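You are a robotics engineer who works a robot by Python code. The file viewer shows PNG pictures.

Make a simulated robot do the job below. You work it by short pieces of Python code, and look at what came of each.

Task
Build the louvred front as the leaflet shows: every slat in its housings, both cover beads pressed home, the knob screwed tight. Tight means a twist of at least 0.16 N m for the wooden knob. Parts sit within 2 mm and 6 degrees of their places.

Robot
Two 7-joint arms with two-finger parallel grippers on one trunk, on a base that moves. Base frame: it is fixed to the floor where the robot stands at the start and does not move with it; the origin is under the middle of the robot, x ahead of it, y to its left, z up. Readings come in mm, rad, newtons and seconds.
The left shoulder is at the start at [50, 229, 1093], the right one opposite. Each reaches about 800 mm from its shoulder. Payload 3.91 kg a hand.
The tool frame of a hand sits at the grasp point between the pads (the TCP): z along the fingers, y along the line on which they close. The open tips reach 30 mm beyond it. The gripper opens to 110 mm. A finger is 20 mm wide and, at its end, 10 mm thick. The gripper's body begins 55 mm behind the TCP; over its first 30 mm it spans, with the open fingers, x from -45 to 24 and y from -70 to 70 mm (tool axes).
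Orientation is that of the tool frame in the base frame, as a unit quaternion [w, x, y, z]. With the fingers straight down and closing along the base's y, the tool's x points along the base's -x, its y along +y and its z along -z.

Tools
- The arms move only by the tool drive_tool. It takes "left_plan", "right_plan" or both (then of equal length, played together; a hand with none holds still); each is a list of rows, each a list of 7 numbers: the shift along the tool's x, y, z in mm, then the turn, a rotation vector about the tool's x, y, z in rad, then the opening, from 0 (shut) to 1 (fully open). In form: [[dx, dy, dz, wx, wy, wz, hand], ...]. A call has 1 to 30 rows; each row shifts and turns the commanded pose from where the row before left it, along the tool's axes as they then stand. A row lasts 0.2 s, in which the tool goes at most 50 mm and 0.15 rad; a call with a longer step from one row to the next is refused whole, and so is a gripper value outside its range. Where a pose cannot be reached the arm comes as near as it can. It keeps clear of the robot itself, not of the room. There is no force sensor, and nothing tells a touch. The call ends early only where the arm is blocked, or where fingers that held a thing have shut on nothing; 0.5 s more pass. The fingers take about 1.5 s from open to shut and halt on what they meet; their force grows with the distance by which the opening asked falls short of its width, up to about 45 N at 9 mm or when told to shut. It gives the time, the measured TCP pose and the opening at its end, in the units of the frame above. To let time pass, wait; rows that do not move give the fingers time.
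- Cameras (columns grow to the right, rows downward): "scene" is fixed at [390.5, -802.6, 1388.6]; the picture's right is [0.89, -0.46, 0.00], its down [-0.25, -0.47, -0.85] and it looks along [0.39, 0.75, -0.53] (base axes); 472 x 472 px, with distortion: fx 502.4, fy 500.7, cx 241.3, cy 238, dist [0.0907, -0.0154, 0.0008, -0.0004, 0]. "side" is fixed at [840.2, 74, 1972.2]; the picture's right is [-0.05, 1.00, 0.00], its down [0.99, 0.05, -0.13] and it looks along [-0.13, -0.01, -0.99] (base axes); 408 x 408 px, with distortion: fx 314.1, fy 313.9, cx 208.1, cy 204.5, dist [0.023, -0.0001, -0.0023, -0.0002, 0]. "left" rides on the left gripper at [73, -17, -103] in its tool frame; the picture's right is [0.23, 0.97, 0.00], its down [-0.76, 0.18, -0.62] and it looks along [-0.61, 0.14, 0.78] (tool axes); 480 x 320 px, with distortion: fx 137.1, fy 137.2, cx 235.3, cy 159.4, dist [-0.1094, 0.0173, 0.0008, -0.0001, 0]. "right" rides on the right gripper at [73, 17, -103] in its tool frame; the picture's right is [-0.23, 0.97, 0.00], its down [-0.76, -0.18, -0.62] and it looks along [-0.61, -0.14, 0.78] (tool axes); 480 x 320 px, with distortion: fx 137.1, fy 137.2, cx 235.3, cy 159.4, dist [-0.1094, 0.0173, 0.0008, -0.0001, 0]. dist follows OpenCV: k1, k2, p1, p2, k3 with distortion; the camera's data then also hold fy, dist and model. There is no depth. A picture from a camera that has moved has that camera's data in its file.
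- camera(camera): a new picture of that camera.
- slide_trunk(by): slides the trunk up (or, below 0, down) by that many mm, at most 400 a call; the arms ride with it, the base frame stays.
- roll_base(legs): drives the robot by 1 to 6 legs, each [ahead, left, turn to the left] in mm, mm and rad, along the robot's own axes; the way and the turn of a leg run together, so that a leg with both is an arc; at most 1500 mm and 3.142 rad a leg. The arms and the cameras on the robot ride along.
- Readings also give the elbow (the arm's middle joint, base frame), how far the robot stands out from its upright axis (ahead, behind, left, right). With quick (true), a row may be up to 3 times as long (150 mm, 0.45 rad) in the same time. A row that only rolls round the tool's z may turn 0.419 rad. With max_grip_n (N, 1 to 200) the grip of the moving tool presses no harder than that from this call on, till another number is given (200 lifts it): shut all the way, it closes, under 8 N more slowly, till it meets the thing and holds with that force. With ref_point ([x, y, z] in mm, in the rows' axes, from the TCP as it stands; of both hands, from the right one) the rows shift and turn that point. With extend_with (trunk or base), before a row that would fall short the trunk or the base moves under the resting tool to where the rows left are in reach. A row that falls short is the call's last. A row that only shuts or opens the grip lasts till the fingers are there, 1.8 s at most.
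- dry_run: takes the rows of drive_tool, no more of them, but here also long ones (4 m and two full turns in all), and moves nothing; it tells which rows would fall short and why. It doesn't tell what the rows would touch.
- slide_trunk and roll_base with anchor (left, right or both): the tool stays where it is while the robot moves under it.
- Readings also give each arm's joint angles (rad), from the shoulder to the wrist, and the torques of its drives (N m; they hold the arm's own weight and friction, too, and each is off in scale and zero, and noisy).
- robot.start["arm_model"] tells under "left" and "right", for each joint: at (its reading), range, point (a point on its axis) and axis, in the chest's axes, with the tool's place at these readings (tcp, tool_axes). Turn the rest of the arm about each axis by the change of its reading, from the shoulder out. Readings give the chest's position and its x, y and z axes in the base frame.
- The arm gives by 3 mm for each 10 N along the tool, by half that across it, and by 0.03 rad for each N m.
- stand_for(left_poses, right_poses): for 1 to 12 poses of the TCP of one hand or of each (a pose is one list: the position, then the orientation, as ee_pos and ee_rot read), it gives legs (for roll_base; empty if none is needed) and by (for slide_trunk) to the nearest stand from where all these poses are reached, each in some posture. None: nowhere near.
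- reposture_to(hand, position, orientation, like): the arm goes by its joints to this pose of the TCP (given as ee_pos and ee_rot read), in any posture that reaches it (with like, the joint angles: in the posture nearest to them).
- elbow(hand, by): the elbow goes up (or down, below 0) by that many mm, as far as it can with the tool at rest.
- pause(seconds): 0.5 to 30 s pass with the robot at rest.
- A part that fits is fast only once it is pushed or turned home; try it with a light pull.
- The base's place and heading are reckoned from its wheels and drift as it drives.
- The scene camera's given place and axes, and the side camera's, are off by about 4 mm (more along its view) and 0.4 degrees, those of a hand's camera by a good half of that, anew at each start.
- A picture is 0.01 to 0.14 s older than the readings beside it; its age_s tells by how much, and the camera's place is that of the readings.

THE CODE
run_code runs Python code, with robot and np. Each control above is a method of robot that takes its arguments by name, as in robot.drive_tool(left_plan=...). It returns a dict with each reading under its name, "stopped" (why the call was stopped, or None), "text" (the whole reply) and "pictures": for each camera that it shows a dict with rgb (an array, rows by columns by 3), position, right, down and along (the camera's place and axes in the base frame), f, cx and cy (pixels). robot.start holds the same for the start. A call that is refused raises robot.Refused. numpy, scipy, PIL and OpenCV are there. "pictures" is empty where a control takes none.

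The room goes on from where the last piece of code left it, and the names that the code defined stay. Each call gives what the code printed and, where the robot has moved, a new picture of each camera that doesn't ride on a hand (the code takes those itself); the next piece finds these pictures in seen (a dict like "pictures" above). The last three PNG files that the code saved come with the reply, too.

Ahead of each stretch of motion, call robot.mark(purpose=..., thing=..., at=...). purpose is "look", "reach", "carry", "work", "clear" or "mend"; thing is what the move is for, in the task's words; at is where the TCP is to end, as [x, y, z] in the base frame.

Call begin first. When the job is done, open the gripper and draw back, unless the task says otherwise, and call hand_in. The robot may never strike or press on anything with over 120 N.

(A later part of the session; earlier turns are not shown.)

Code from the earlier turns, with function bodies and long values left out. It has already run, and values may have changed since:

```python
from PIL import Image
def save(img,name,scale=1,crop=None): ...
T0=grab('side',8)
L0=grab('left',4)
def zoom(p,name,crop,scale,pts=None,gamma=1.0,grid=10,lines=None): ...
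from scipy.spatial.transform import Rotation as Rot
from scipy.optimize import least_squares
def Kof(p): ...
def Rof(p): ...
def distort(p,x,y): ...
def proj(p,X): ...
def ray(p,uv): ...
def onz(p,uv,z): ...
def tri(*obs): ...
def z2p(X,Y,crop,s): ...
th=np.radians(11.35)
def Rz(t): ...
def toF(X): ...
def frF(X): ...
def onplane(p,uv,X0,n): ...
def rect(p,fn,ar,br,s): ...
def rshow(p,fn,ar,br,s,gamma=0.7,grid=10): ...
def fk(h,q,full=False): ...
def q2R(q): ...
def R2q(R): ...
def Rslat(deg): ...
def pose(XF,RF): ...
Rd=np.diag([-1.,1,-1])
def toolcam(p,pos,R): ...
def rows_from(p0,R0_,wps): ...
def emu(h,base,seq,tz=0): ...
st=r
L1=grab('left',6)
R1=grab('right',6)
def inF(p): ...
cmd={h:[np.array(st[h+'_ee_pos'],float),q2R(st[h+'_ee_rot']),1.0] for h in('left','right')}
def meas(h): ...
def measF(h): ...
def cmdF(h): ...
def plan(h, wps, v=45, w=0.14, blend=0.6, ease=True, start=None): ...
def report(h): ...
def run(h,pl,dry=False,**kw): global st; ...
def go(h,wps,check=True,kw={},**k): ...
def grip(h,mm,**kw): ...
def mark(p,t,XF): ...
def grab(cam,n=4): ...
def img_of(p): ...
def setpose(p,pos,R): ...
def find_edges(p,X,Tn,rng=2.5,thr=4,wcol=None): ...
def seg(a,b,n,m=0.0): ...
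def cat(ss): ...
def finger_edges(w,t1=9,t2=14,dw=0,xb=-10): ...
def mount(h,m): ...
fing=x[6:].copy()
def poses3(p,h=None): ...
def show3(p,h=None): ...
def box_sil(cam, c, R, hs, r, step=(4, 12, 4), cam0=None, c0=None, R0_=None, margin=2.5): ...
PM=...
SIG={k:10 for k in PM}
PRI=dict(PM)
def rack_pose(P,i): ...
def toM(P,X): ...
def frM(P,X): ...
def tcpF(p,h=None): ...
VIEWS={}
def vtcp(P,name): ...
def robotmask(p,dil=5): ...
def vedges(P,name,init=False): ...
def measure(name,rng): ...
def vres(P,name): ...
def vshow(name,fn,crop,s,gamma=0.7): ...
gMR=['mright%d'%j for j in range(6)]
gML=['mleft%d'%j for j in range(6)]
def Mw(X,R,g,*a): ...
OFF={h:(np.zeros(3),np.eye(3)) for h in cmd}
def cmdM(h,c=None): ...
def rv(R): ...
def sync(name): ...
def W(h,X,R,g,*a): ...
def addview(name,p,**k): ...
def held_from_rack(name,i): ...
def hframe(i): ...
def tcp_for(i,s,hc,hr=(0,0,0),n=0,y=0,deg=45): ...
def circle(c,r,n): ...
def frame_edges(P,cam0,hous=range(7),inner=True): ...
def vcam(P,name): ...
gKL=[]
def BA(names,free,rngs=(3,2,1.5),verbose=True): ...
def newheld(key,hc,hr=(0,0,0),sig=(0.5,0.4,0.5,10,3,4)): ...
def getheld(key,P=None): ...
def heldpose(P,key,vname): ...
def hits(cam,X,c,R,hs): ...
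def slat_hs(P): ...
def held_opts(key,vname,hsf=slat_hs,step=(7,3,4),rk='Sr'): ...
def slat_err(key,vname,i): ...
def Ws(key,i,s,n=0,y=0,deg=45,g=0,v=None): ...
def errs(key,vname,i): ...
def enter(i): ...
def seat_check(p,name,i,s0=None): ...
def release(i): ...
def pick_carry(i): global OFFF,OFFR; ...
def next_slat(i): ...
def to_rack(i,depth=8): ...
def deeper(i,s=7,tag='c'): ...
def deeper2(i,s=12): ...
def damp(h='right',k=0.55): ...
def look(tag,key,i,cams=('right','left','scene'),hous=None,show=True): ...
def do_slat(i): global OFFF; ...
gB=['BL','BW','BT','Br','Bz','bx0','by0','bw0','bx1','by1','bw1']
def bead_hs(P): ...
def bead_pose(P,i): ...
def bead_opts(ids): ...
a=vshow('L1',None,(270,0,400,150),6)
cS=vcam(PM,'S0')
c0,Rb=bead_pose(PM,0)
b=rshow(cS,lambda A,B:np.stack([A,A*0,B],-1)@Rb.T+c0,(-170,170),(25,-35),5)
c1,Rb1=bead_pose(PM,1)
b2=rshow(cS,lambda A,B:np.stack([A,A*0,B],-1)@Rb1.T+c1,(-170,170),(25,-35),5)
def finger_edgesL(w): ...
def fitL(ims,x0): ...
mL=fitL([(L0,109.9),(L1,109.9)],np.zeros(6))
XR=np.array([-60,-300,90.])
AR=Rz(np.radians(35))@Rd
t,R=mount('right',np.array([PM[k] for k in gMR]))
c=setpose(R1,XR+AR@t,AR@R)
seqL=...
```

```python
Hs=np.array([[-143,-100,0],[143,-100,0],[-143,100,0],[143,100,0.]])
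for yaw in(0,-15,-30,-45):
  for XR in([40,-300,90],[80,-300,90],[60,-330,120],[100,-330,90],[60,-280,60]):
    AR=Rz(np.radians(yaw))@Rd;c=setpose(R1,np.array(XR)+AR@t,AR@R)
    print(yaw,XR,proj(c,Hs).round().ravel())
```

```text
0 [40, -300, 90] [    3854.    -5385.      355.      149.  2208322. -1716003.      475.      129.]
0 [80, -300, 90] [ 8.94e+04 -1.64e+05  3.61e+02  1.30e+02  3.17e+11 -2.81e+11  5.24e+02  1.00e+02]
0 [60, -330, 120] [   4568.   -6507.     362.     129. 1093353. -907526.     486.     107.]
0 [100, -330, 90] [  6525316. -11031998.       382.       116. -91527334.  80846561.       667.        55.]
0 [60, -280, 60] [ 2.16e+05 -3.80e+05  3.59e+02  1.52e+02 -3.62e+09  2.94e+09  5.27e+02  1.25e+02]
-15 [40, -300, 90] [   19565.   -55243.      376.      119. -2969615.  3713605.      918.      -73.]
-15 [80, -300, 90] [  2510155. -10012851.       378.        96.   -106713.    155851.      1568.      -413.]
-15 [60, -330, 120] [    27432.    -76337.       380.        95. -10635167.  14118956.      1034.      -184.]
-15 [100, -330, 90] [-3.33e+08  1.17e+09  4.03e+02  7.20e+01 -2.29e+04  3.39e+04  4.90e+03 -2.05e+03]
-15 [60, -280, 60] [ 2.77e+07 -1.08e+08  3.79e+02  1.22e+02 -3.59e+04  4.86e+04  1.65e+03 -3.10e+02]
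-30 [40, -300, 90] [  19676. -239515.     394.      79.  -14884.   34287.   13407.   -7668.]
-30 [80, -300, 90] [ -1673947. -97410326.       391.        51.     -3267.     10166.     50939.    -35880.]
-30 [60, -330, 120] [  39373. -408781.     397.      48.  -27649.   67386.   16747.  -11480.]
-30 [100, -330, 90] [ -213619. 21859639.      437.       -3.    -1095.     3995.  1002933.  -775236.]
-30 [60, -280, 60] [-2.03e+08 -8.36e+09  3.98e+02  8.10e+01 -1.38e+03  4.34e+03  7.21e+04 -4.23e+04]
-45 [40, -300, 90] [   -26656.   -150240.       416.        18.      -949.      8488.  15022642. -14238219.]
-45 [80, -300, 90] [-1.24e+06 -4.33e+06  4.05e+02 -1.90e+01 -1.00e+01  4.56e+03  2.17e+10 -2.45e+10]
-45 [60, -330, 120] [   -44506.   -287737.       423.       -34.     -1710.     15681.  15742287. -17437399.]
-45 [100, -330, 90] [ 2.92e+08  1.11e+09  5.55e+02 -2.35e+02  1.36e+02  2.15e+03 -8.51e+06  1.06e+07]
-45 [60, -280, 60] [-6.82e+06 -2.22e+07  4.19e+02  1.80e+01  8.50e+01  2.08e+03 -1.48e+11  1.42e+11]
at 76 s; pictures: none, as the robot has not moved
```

```python
def run2(pl,pr,**kw):
    global st
    n=max(len(pl),len(pr));pl=pl+[pl[-1]]*(n-len(pl));pr=pr+[pr[-1]]*(n-len(pr))
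    a=dict(left_plan=rows_from(*cmd['left'][:2],pl),right_plan=rows_from(*cmd['right'][:2],pr))
    t=robot.dry_run(**a)['text']
    if 'every row is in reach' not in t: raise RuntimeError(t)
    st=robot.drive_tool(**a,**kw);cmd['left']=list(pl[-1]);cmd['right']=list(pr[-1]);report('left');report('right')
    if st['stopped']: print(st['text'])
a,A=cmdM('right')
pr=plan('right',[Mw(a-A[:,2]*22+[0,0,8],A,12,20),W('right',[50,-130,65],Rz(np.radians(15))@Rslat(60),25),W('right',[60,-300,90],Rd,60)])
pl=plan('left',[W('left',[-25,245,160],Rd,70),W('left',[-35,265.5,30],Rd,40)],v=35)
mark('reach','first cover bead',frM(PM,[-35,265.5,0]))
run2(pl,pr)
Lb=grab('left',6);Rb_=grab('right',6)
addview('LB0',Lb,sig=0.3,**bead_opts((0,1)));addview('RW',Rb_)
BA(['LB0','RW'],[],(4,3,2))
BA(['S0','R1','L1','LB0'],gB+gML,(1.5,1.2));sync('LB0')
vshow('LB0','a.png',(0,0,400,220),4);vshow('RW','b.png',(240,0,480,200),5)
```

```text
left t 79.2 F [-38.36 265.28  32.97] err [ 1.38 -2.27 -0.64] rot mrad [ 6.17  1.4  -3.93] w 40.3 stop None
   q [1.709, 1.112, -1.822, 1.794, -1.543, 1.435, -2.477] tq [16.31, 0.79, 7.08, -2.24, 0.07, -0.07, 0.07] chest z 1092.1
right t 79.2 F [  54.66 -299.26   92.07] err [ 0.01 -0.62 -0.82] rot mrad [1.59 1.37 5.23] w 58.3 stop None
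   q [1.936, 0.646, -2.046, 1.403, -1.237, 1.393, -2.482] tq [12.72, -1.95, 5.1, -1.38, 0.08, 0.05, -0.02] chest z 1092.1
{'LB0': (135, 0.34), 'RW': (92, 0.41)}
LB0_0=-1.90(0.16) LB0_1=0.72(0.10) LB0_2=0.70(0.13) LB0_3=-1.85(0.86) LB0_4=-3.01(0.90) LB0_5=-1.28(0.66) RW_0=-0.07(0.28) RW_1=-0.21(0.22) RW_2=-0.07(0.35) RW_3=2.54(1.28) RW_4=0.95(1.26) RW_5=-1.62(0.98)
{'S0': (847, 0.26), 'R1': (658, 0.34), 'L1': (541, 0.23), 'LB0': (128, 0.25)}
BL=309.18(0.61) BW=17.50(0.31) BT=0.86(0.29) Br=1.06(0.30) Bz=-23.96(0.31) bx0=-35.00(0.38) by0=265.54(0.32) bw0=0.34(1.17) bx1=-35.15(0.37) by1=325.45(0.35) bw1=-1.26(1.21) mleft0=2.11(0.40) mleft1=-0.66(0.33) mleft2=-4.58(0.37) mleft3=-0.81(1.36) mleft4=3.69(1.48) mleft5=-1.95(1.24) S0_0=0.28(0.25) S0_1=-3.77(0.23) S0_2=0.97(0.39) S0_3=0.27(0.29) S0_4=-1.31(0.38) S0_5=2.44(0.24) R1_0=0.25(0.28) R1_1=-0.32(0.22) R1_2=0.07(0.26) R1_3=-0.08(0.49) R1_4=1.08(0.82) R1_5=-0.94(0.36) L1_0=0.60(0.39) L1_1=-0.36(0.35) L1_2=-0.11(0.34) L1_3=-0.27(1.40) L1_4=-0.49(1.60) L1_5=-0.06(1.25) LB0_0=-0.99(0.35) LB0_1=0.47(0.32) LB0_2=0.37(0.34) LB0_3=-1.60(1.44) LB0_4=-2.22(1.52) LB0_5=-0.80(1.32)
tcp [-34.24 263.93  30.32] off [ 0.76 -1.57  0.32] [ 2.72 -1.95 -4.44]
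at 79 s; pictures: scene, side, a.png, b.png
```

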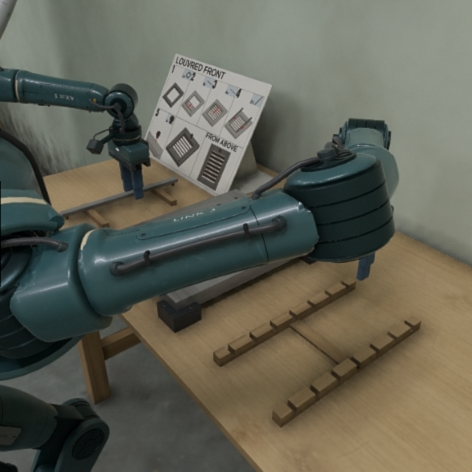

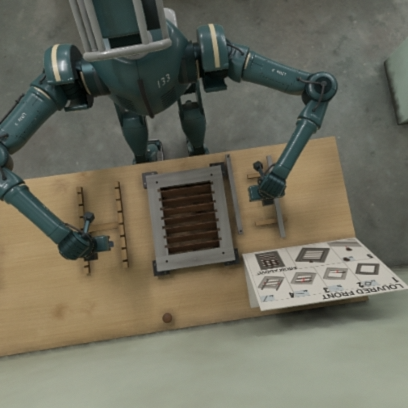

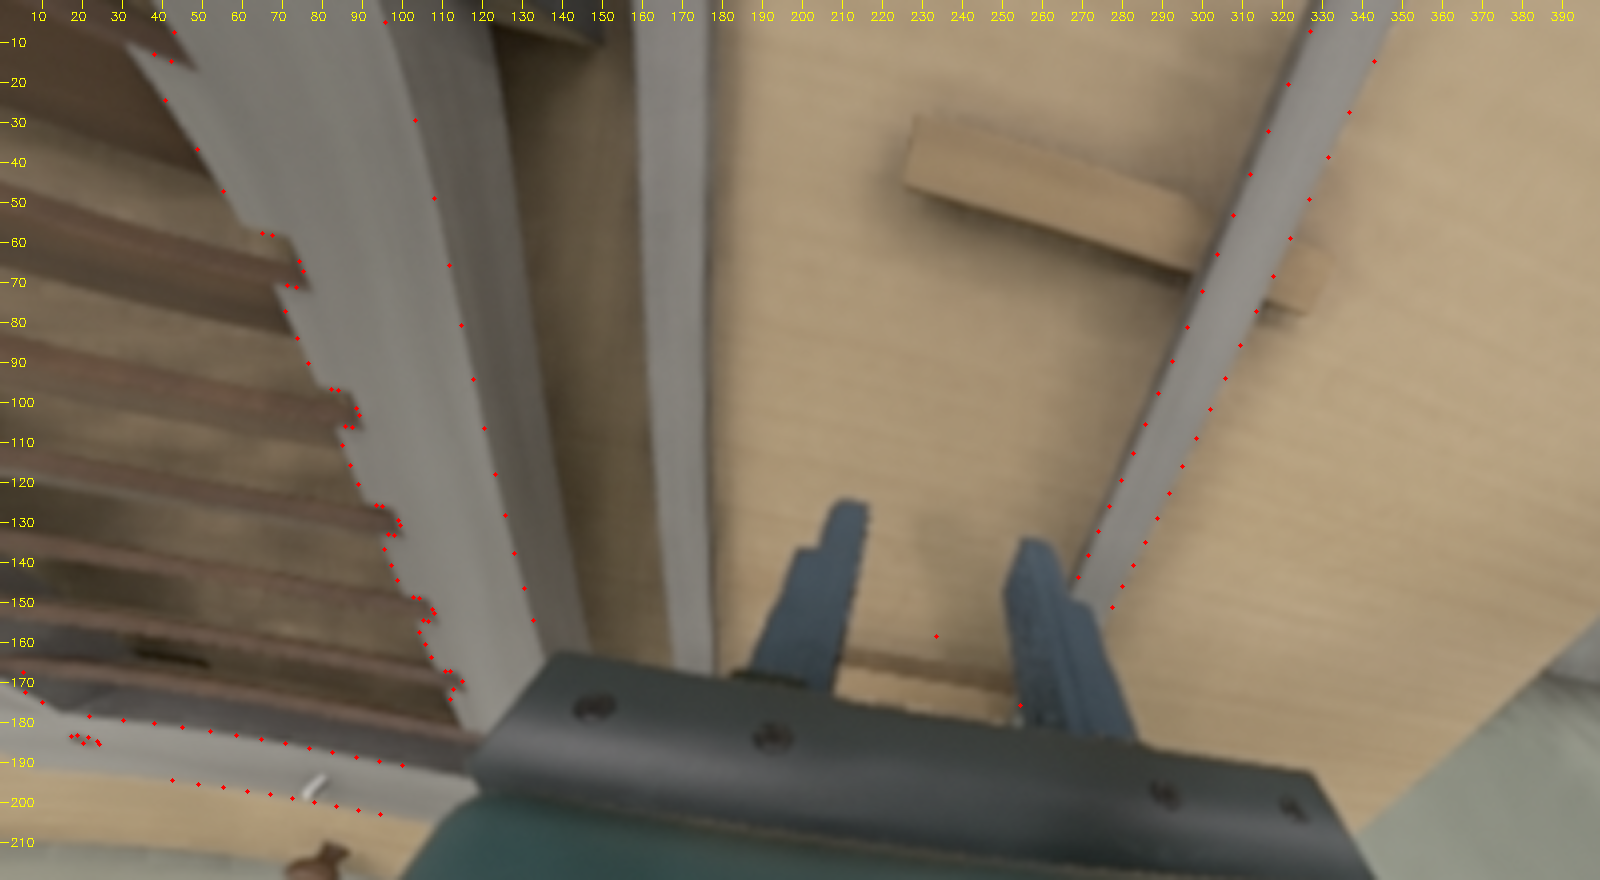

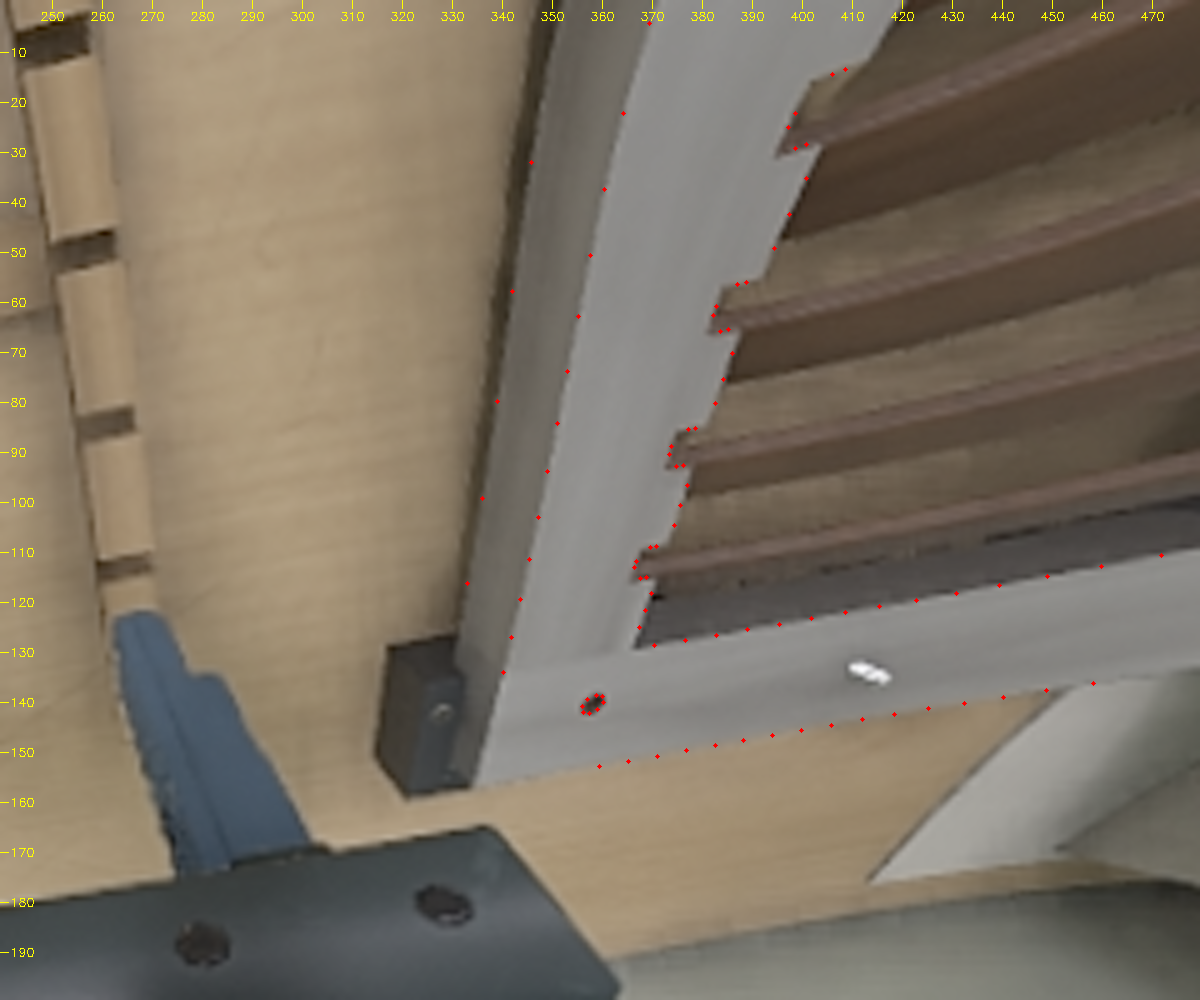

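```python
ims=[zoom(VIEWS[n]['p'],None,(250,0,400,150),2,grid=0) for n in('L1','L6','La1','La3','La5','Lc6')]
Image.fromarray(np.vstack([np.hstack(ims[:3]),np.hstack(ims[3:])])).save('a.png')
Tb=grab('side',6);Sb=grab('scene',4)
zoom(Tb,'b.png',(135,140,300,290),8,gamma=0.8)
zoom(Sb,'c.png',(40,120,220,260),7,gamma=0.8)
for p_,R_,g_ in pl: print(toM(PM,toF(p_)),rv(Rz(th).T@R_@Rd.T),g_*110)
for p_,R_,g_ in pr: print(toM(PM,toF(p_)),rv(Rz(th).T@R_@Rd.T),g_*110)
```

```text
[ 35.07  85.18 254.84] [-1.85  0.18  5.8 ] 107.20789195313773
[ 24.56 113.13 238.26] [-1.53  0.15  4.82] 100.7014659079869
[ 13.83 141.69 221.31] [-1.2   0.12  3.82] 94.05187819550946
[  3.09 170.25 204.36] [-0.87  0.09  2.81] 87.40229048303199
[ -7.64 198.81 187.41] [-0.53  0.05  1.81] 80.75270277055452
[-18.38 227.38 170.46] [-0.2   0.02  0.81] 74.10311505807705
[-25.81 246.51 146.41] [-0.01  0.    0.22] 66.93033856329738
[-28.66 252.5  112.45] [-0.    0.    0.19] 59.02800619538615
[-31.3  257.92  78.08] [-0.    0.    0.19] 51.09425714700867
[-33.89 263.22  44.44] [-0.    0.    0.19] 43.33131699551751
[-35.  265.5  30. ] [-0.    0.    0.19] 39.99999999999999
[60.83  0.08 31.17] [  610.39  -609.66 -1481.41] 10.56078089983148
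[51.83 -5.4  45.56] [  603.13  -598.21 -1473.29] 12.265729411878077
[ 49.56 -39.92  53.1 ] [  557.47  -526.53 -1421.45] 15.974216698944605
[ 49.43 -83.21  58.42] [  500.43  -437.8  -1354.88] 20.277087947029113
[  49.42 -123.35   63.41] [  445.38  -356.92 -1280.04] 24.474431118539922
[  50.16 -145.64   66.47] [  400.19  -313.91 -1166.9 ] 28.07130942775816
[  51.13 -162.17   68.9 ] [  357.89  -282.29 -1041.89] 31.474870109585538
[  52.1  -178.7    71.33] [ 315.36 -250.06 -917.12] 34.8784307914129
[  53.07 -195.23   73.76] [ 272.61 -217.23 -792.58] 38.28199147324027
[  54.05 -211.76   76.19] [ 229.64 -183.83 -668.26] 41.685552155067654
[  55.02 -228.3    78.62] [ 186.47 -149.88 -544.17] 45.08911283689501
[  55.99 -244.83   81.05] [ 143.1  -115.39 -420.29] 48.49267351872239
[  56.96 -261.36   83.48] [  99.53  -80.38 -296.62] 51.89623420054976
[  57.94 -277.89   85.92] [  55.77  -44.87 -173.16] 55.29979488237714
[  58.88 -293.97   88.28] [ 13.05  -9.85 -53.31] 58.6092156835699
[  59.28 -300.72   89.27] [-4.96  5.   -3.  ] 59.999999999999986
at 79 s; pictures: a.png, b.png, c.png
```

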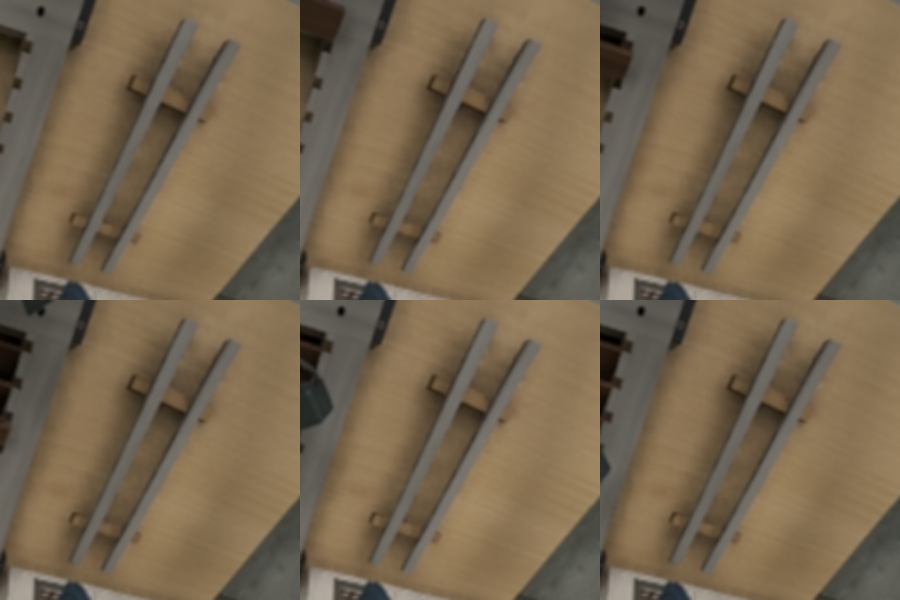

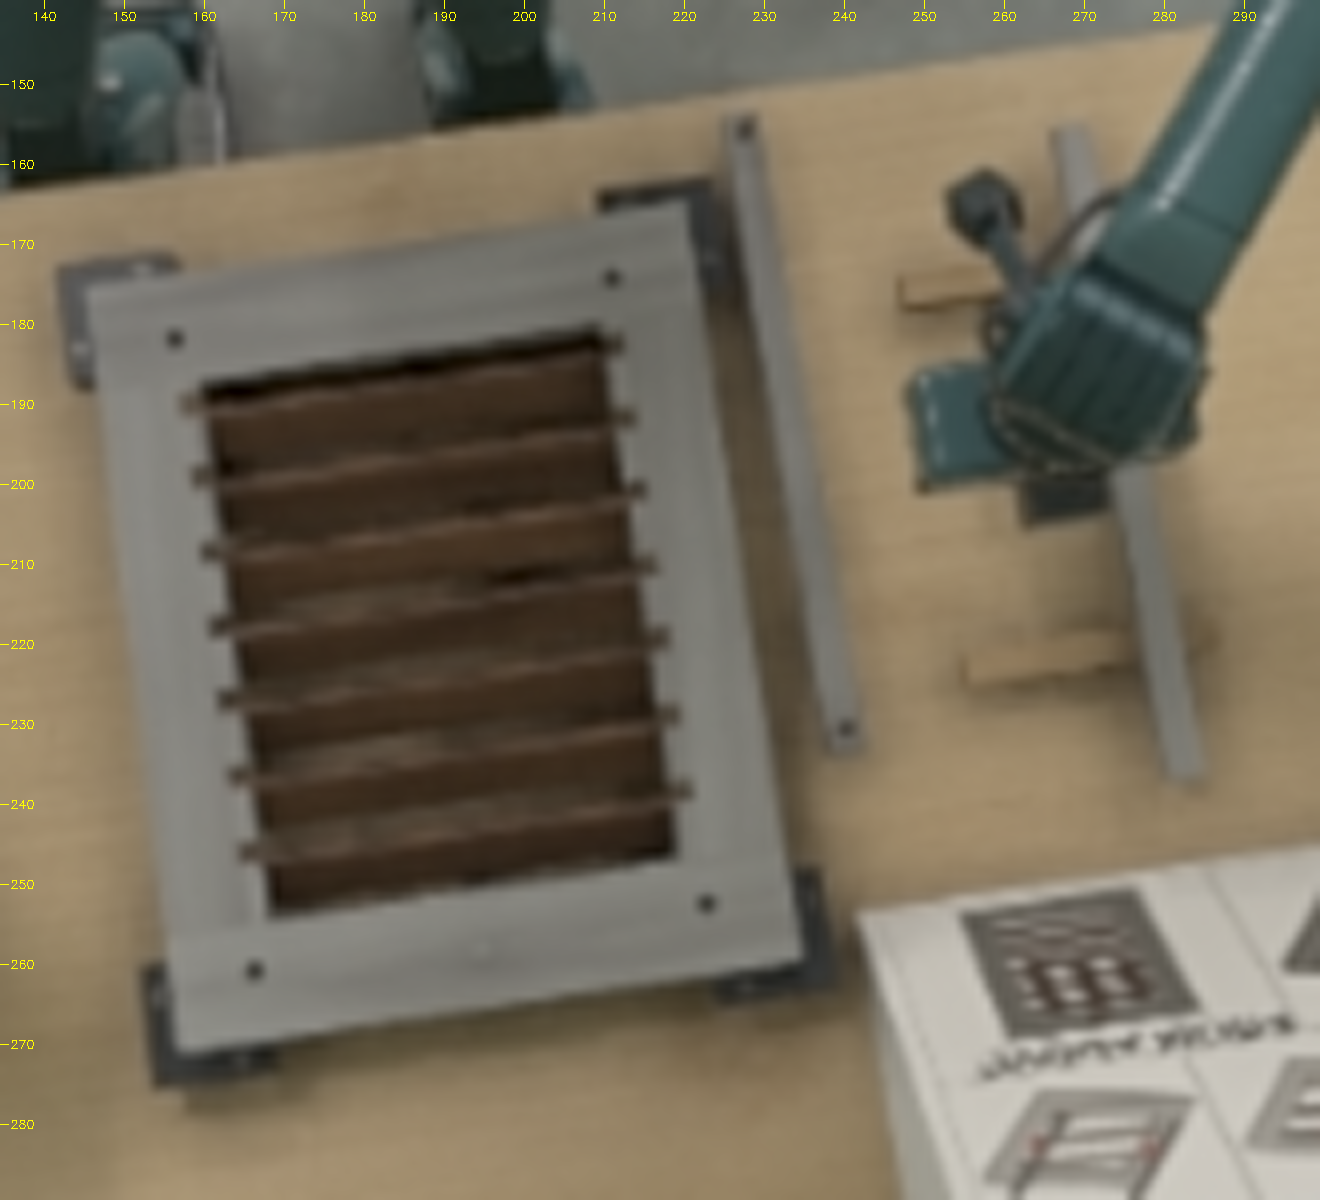

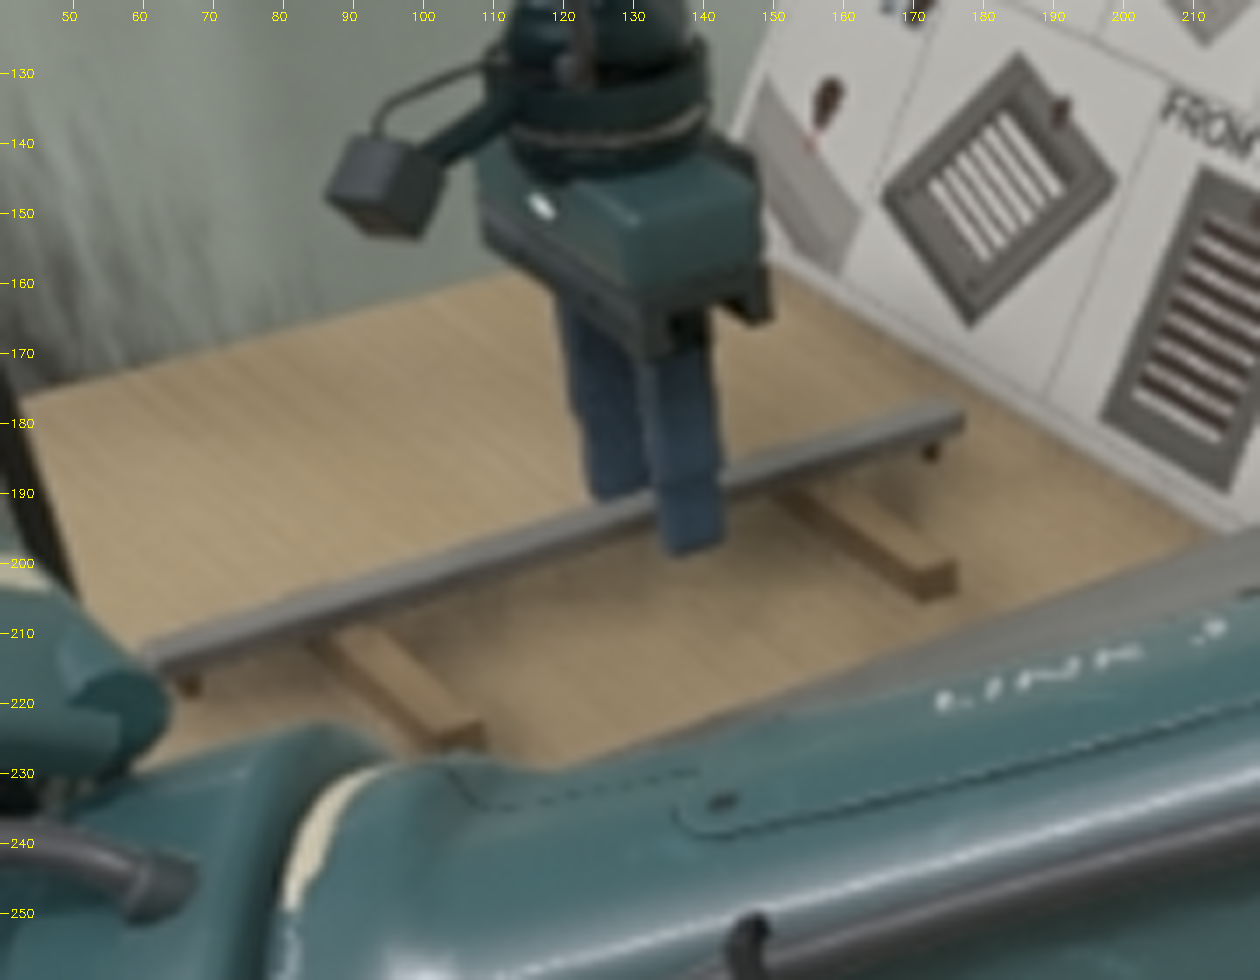

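```python
for k,v_,s_ in(('bx2',-61,10),('by2',175,10),('bw2',0,50),('bz2',-42,2)): PM[k]=PRI[k]=v_;SIG[k]=s_
def bead_pose(P,i): return np.array([P['bx%d'%i],P['by%d'%i],P.get('bz%d'%i,P['Bz'])-P['BT']/2]),Rz(P['bw%d'%i]/1000)
cT=vcam(PM,'T0')
pa=onz(cT,z2p(745,127,(135,140),8),-33);pb=onz(cT,z2p(847,727,(135,140),8),-33);print(pa,pb,np.linalg.norm(pa-pb))
PM['bx2'],PM['by2']=(pa+pb)[:2]/2;PM['bw2']=1000*np.arctan2(*(pb-pa)[[1,0]])
VIEWS['LB0'].update(bead_opts((1,2)));addview('Tb',Tb,same='T0',sig=0.4,hous=[],**bead_opts((2,)))
g2=['bx2','by2','bw2','bz2']
BA(['LB0','Tb'],g2,(3,2,1.5,1.2))
vshow('LB0','a.png',(0,0,400,220),4)
# did anything else move?
d=np.abs(Tb['f32']/Tb['f32'][300:340,20:120].mean()-T0['f32']/T0['f32'][300:340,20:120].mean()).sum(2)
save(np.clip(d*200,0,255).astype(np.uint8),'b.png',3,(0,120,408,360))
RxM=lambda d:Rot.from_euler('x',d,degrees=True).as_matrix()
AL=RxM(-90)@Rd;AR=RxM(90)@Rd;print(AL[:,2],AR[:,2])
Hc=np.array([-10,-40,135.])
def dry2(sl,sr):
    f=lambda h,s:rows_from(cmd[h][0],cmd[h][1],[(frF(Mw(X,R,0)[0]),Rz(th)@R,g/110) for X,R,g in s])
    return robot.dry_run(left_plan=f('left',sl),right_plan=f('right',sr))['text']
gx=[PM['bx2']-52,PM['by2']]
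sl=[(gx+[40],Rd,30),(gx+[-18],Rd,17),(gx+[90],Rd,17),(Hc+[-52,27.5,0],AL,17),(Hc+[-52,27.5,0],AL,17),(Hc+[-52,80,0],AL,40),([-35,325,60],Rd,40),([-35,325,60],Rd,40)]
w0=([60,-300,90],Rd,60)
sr=[w0,w0,w0,(Hc+[0,-70,0],AR,40),(Hc+[0,-27.5,0],AR,17),(Hc+[0,-27.5,0],AR,17),([0,-100,80],Rd,17),([0,-100,28],Rd,17)]
print(dry2(sl,sr))
```

```text
[-212.67  175.05  -33.  ] [ 74.03 177.7  -33.  ] 286.7130168059959
{'LB0': (169, 0.28), 'Tb': (214, 0.35)}
bx2=-66.20(0.61) by2=175.36(0.18) bw2=9.36(1.21) bz2=-38.09(0.46) LB0_0=-1.01(0.16) LB0_1=0.49(0.10) LB0_2=0.36(0.12) LB0_3=-1.71(0.85) LB0_4=-2.12(0.89) LB0_5=-0.71(0.64)
[ 0. -1. -0.] [ 0.  1. -0.]
every row is in reach
at 79 s; pictures: scene, side, a.png, b.png
```

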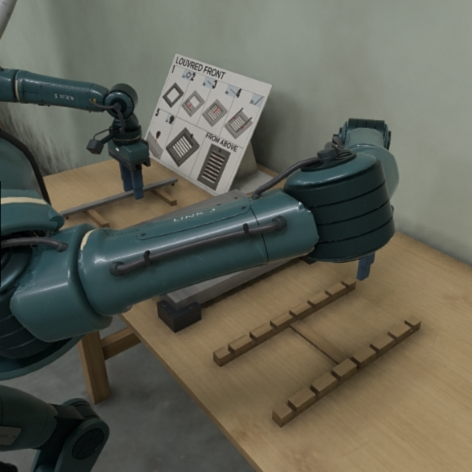

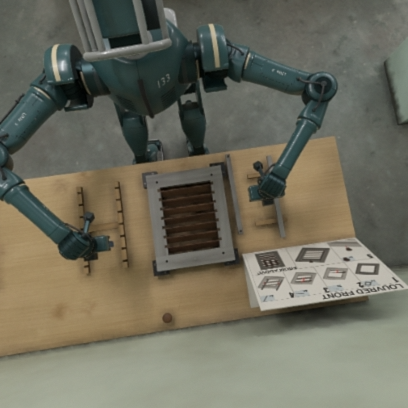

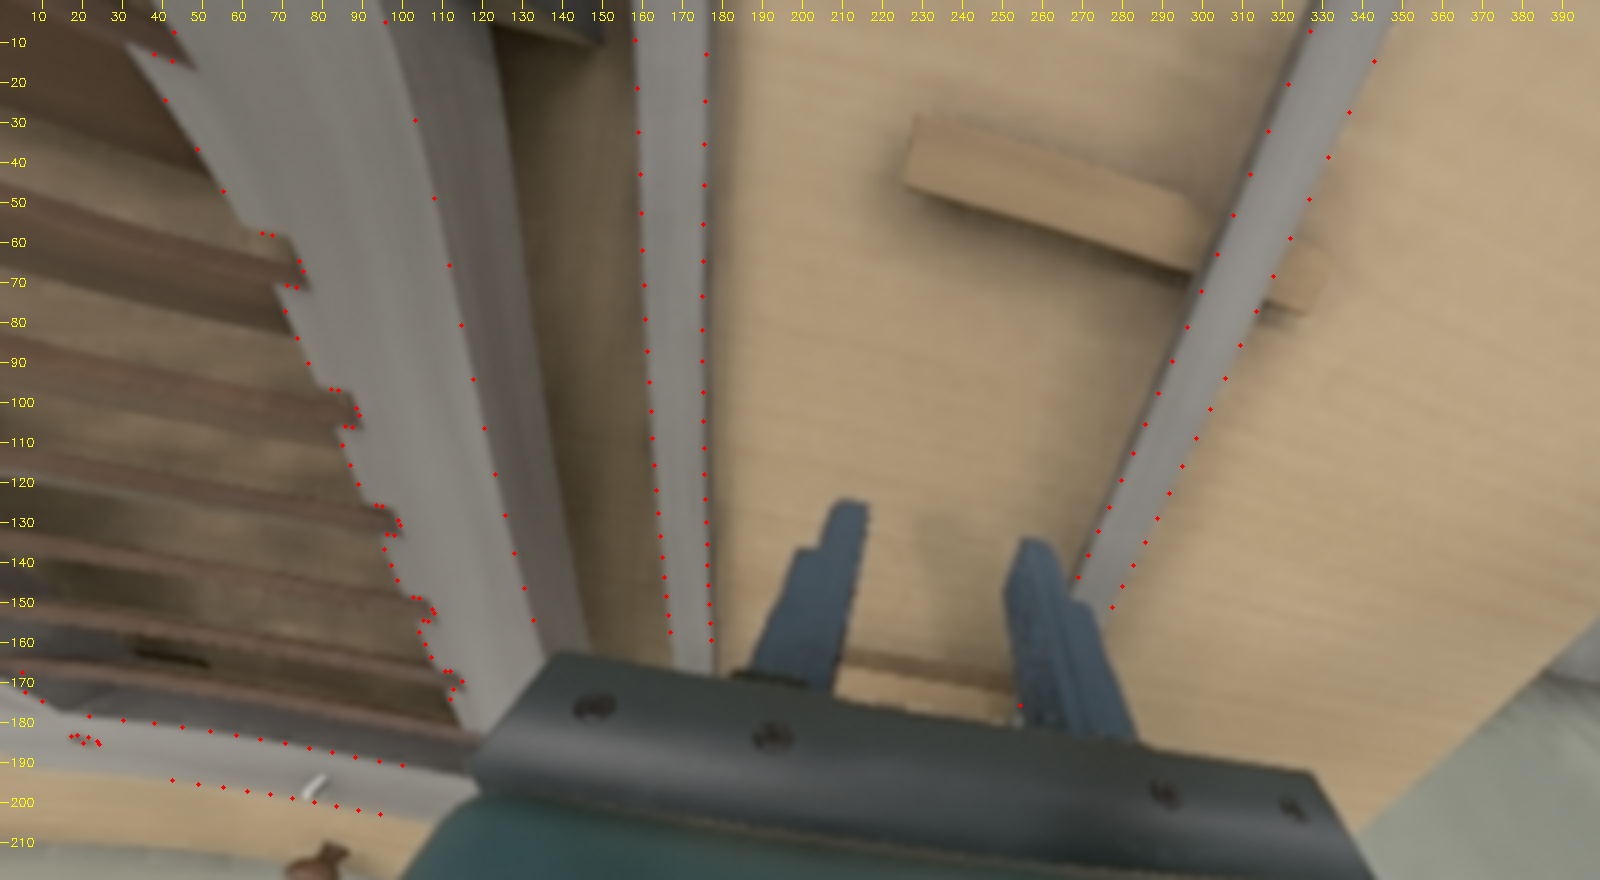

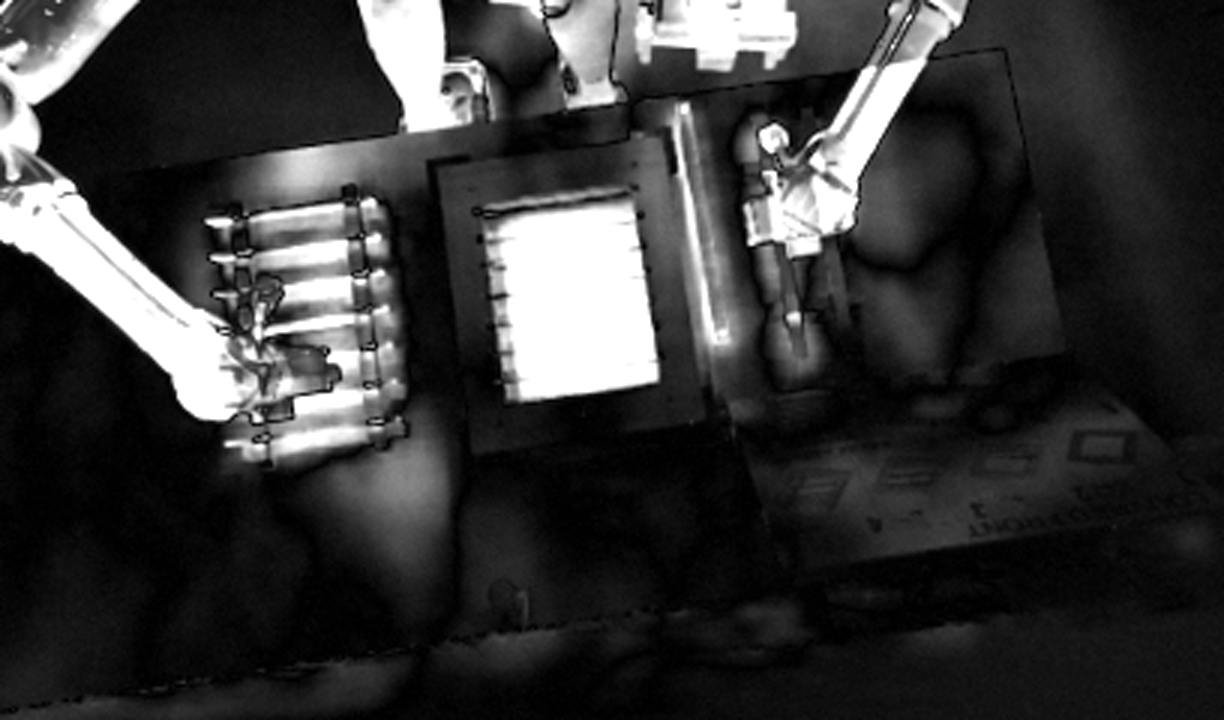

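```python
def bead_at(i,dx):
    c,R=bead_pose(PM,i);return c+R@[dx,0,PM['BT']/2],R@Rd
Xb,Ab=bead_at(2,-49)
mark('mend','upturned cover bead',frM(PM,Xb+[0,0,24]))
r=go('left',[W('left',[Xb[0],Xb[1]+3,32],Ab,32,28),W('left',[Xb[0],Xb[1],2],Ab,32,10)])
Lb1=grab('left',6);addview('LB1',Lb1,sig=0.3,**bead_opts((1,2)))
BA(['LB1'],[],(3,2));BA(['LB0','LB1','L1','S0','R1'],g2+gML+gB,(3,2,1.3));sync('LB1')
vshow('LB1','a.png',(0,0,420,220),4)
zoom(Lb1,'b.png',(215,0,315,70),12,gamma=0.8)
```

```text
left t 81.5 F [-120.24  179.01    4.37] err [ 0.45  0.49 -0.92] rot mrad [ 4.53 -4.12  2.38] w 33.3 stop None
   q [1.651, 1.077, -1.857, 2.164, -1.662, 1.372, -2.04] tq [14.56, 1.1, 5.88, -1.61, 0.09, -0.24, -0.04] chest z 1094.1
{"left joints allow a turn about the tool's z of": [0.873, -5.061]}
{'LB1': (183, 0.4)}
LB1_0=0.13(0.11) LB1_1=-1.20(0.07) LB1_2=0.22(0.07) LB1_3=-0.89(0.53) LB1_4=-1.83(0.91) LB1_5=-3.82(0.53)
{'LB0': (173, 0.28), 'LB1': (179, 0.33), 'L1': (542, 0.23), 'S0': (847, 0.26), 'R1': (655, 0.34)}
bx2=-68.48(0.49) by2=175.13(0.15) bw2=8.30(1.18) bz2=-38.67(0.42) mleft0=2.15(0.33) mleft1=-0.91(0.29) mleft2=-4.67(0.31) mleft3=-0.56(1.17) mleft4=3.24(1.27) mleft5=-0.86(1.09) BL=309.41(0.56) BW=17.47(0.16) BT=0.82(0.25) Br=0.99(0.28) Bz=-24.07(0.28) bx0=-34.80(0.37) by0=265.65(0.31) bw0=0.41(1.16) bx1=-35.02(0.32) by1=325.58(0.33) bw1=-1.18(1.14) LB0_0=-0.97(0.30) LB0_1=0.84(0.28) LB0_2=0.31(0.30) LB0_3=-1.02(1.31) LB0_4=-1.88(1.39) LB0_5=-0.07(1.20) LB1_0=0.06(0.30) LB1_1=-0.88(0.27) LB1_2=0.13(0.29) LB1_3=-0.78(1.22) LB1_4=-0.81(1.39) LB1_5=-2.74(1.16) L1_0=0.52(0.37) L1_1=-0.10(0.32) L1_2=-0.16(0.30) L1_3=0.27(1.24) L1_4=-0.25(1.48) L1_5=0.99(1.10) S0_0=0.27(0.25) S0_1=-3.74(0.23) S0_2=0.97(0.39) S0_3=0.24(0.29) S0_4=-1.32(0.38) S0_5=2.41(0.24) R1_0=0.26(0.28) R1_1=-0.33(0.22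) R1_2=0.11(0.26) R1_3=-0.12(0.49) R1_4=1.13(0.81) R1_5=-0.83(0.36)
tcp [-114.94  175.52    1.85] off [ 1.02 -0.96  0.18] [ 3.82 -4.73 -0.55]
at 81 s; pictures: scene, side, a.png, b.png
```

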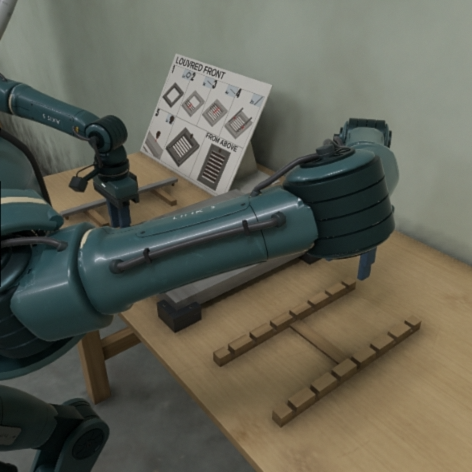

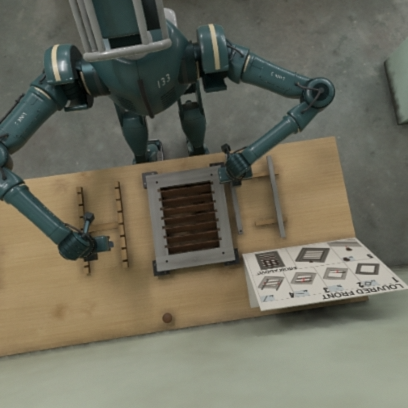

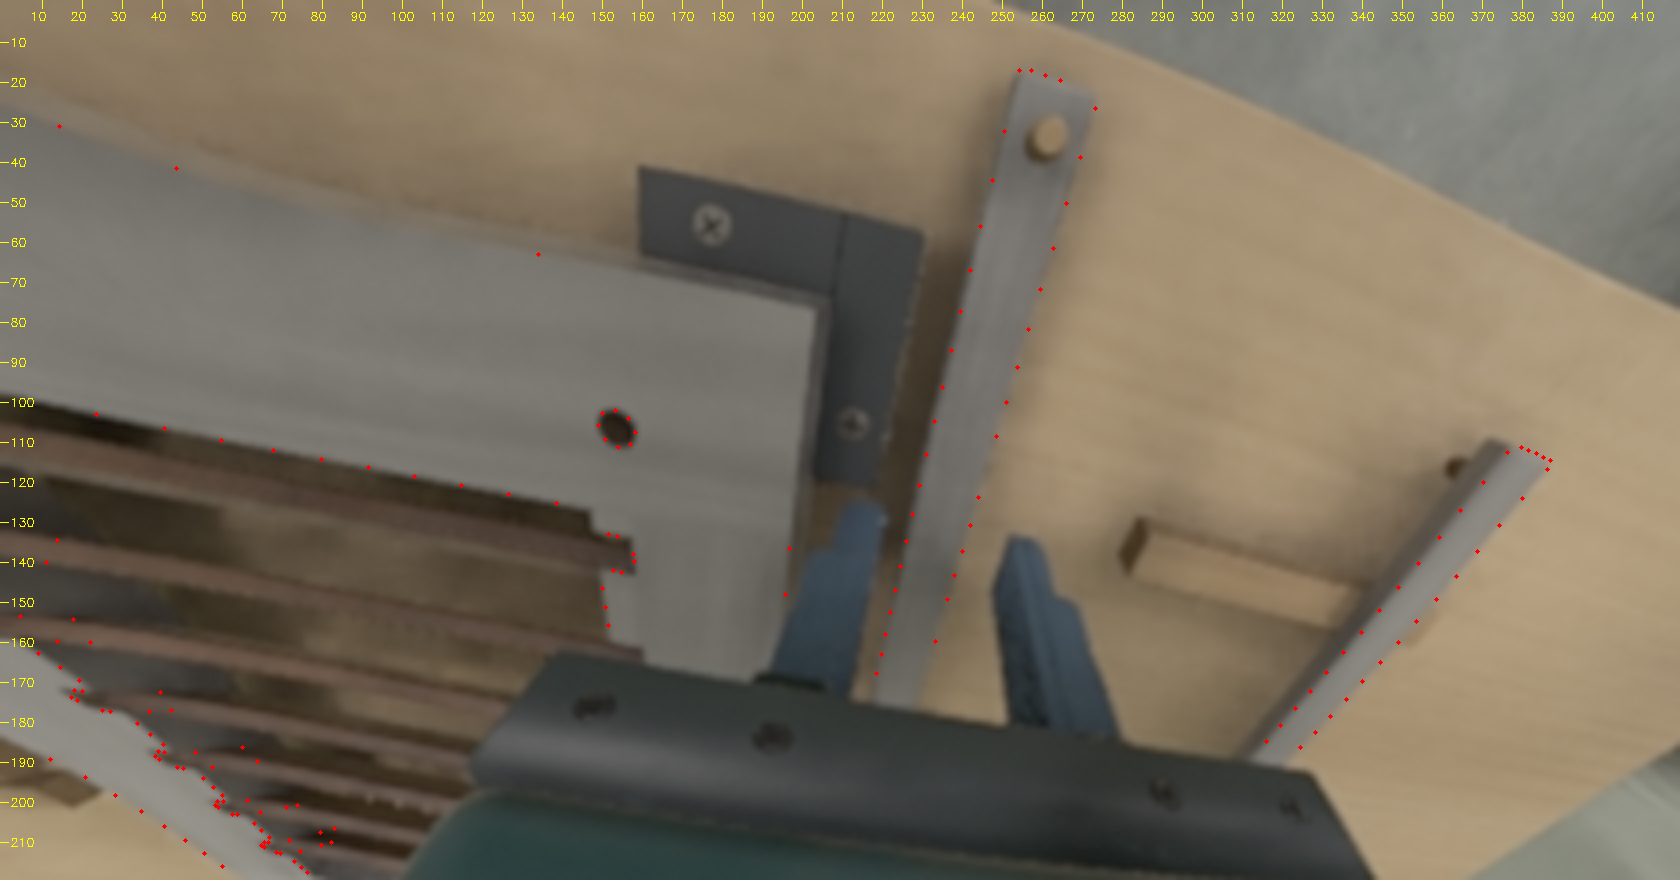

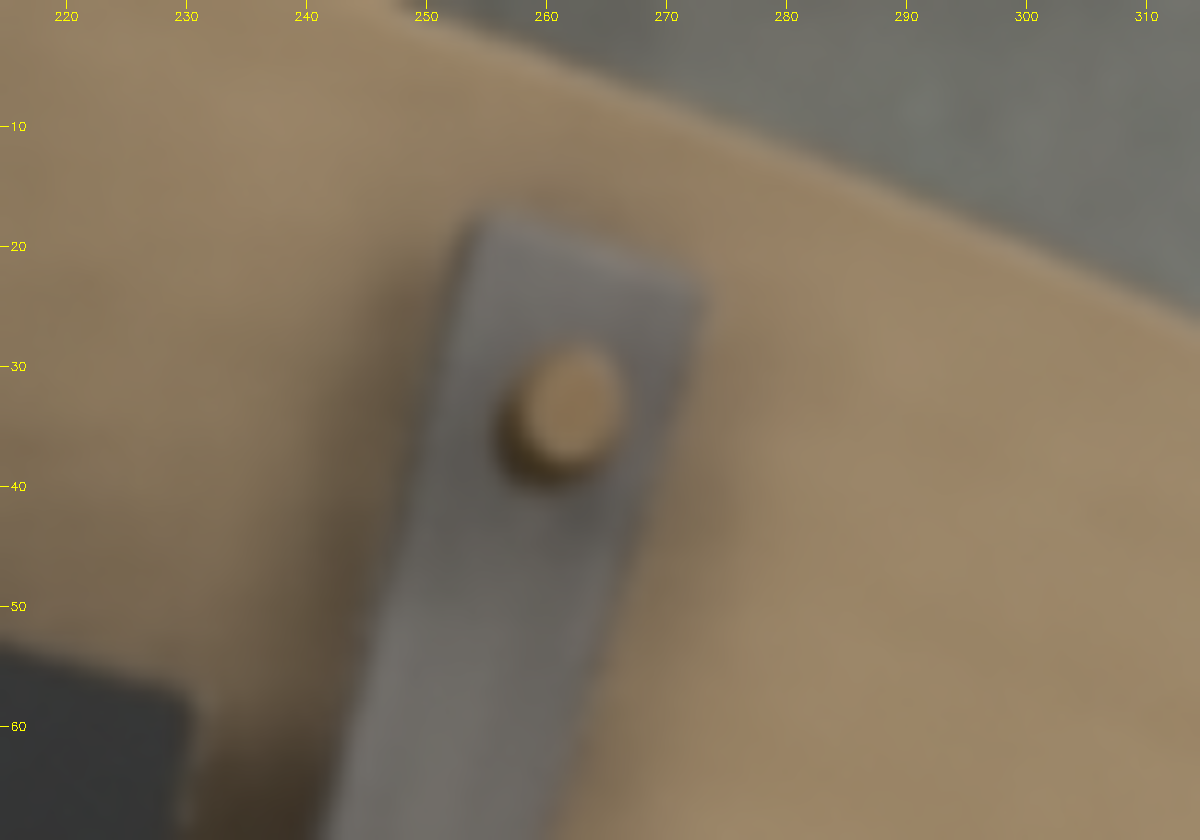

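```python
Xb,Ab=bead_at(2,-48);print(Xb)
pl=plan('left',[W('left',[Xb[0],Xb[1],-15.8],Ab,29,8)])
pl.append((pl[-1][0],pl[-1][1],0.0))
r=run('left',pl,max_grip_n=30)
Lb2=grab('left',6);addview('LB2',Lb2,sig=0.3,**bead_opts((1,2)))
BA(['LB2'],[],(3,2));BA(['LB2'],['bx2','by2','bw2'],(2,1.3));sync('LB2')
a,A=vtcp(PM,'LB2');c,R=bead_pose(PM,2);print(A.T@(c-a),rv(A.T@R@Rd))
vshow('LB2','a.png',(0,0,420,220),4)
```

```text
[-116.48  174.73  -38.67]
left t 83.7 F [-123.32  177.89  -12.93] err [-1.09  0.16 -0.57] rot mrad [-1.58  1.81 -0.83] w 16.9 stop None
   q [1.613, 1.072, -1.874, 2.157, -1.698, 1.337, -2.044] tq [14.56, 1.81, 6.19, -0.99, 0.15, -0.03, -0.01] chest z 1093.8
{"left joints allow a turn about the tool's z of": [0.873, -5.061]}
{'LB2': (150, 0.41)}
LB2_0=0.47(0.11) LB2_1=-0.13(0.07) LB2_2=-0.46(0.07) LB2_3=0.50(0.58) LB2_4=-3.16(0.92) LB2_5=-0.05(0.53)
{'LB2': (141, 0.34)}
bx2=-68.70(0.31) by2=174.85(0.40) bw2=3.34(3.64) LB2_0=0.42(0.12) LB2_1=-0.03(0.10) LB2_2=-0.43(0.07) LB2_3=-0.10(0.66) LB2_4=-2.15(1.04) LB2_5=-0.50(0.58)
tcp [-117.45  175.39  -16.27] off [ 0.05 -0.3  -0.3 ] [-0.52 -1.68 -1.97]
[-48.82  -0.78  22.66] [-4.32 -3.08  3.53]
at 84 s; pictures: scene, side, a.png
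```

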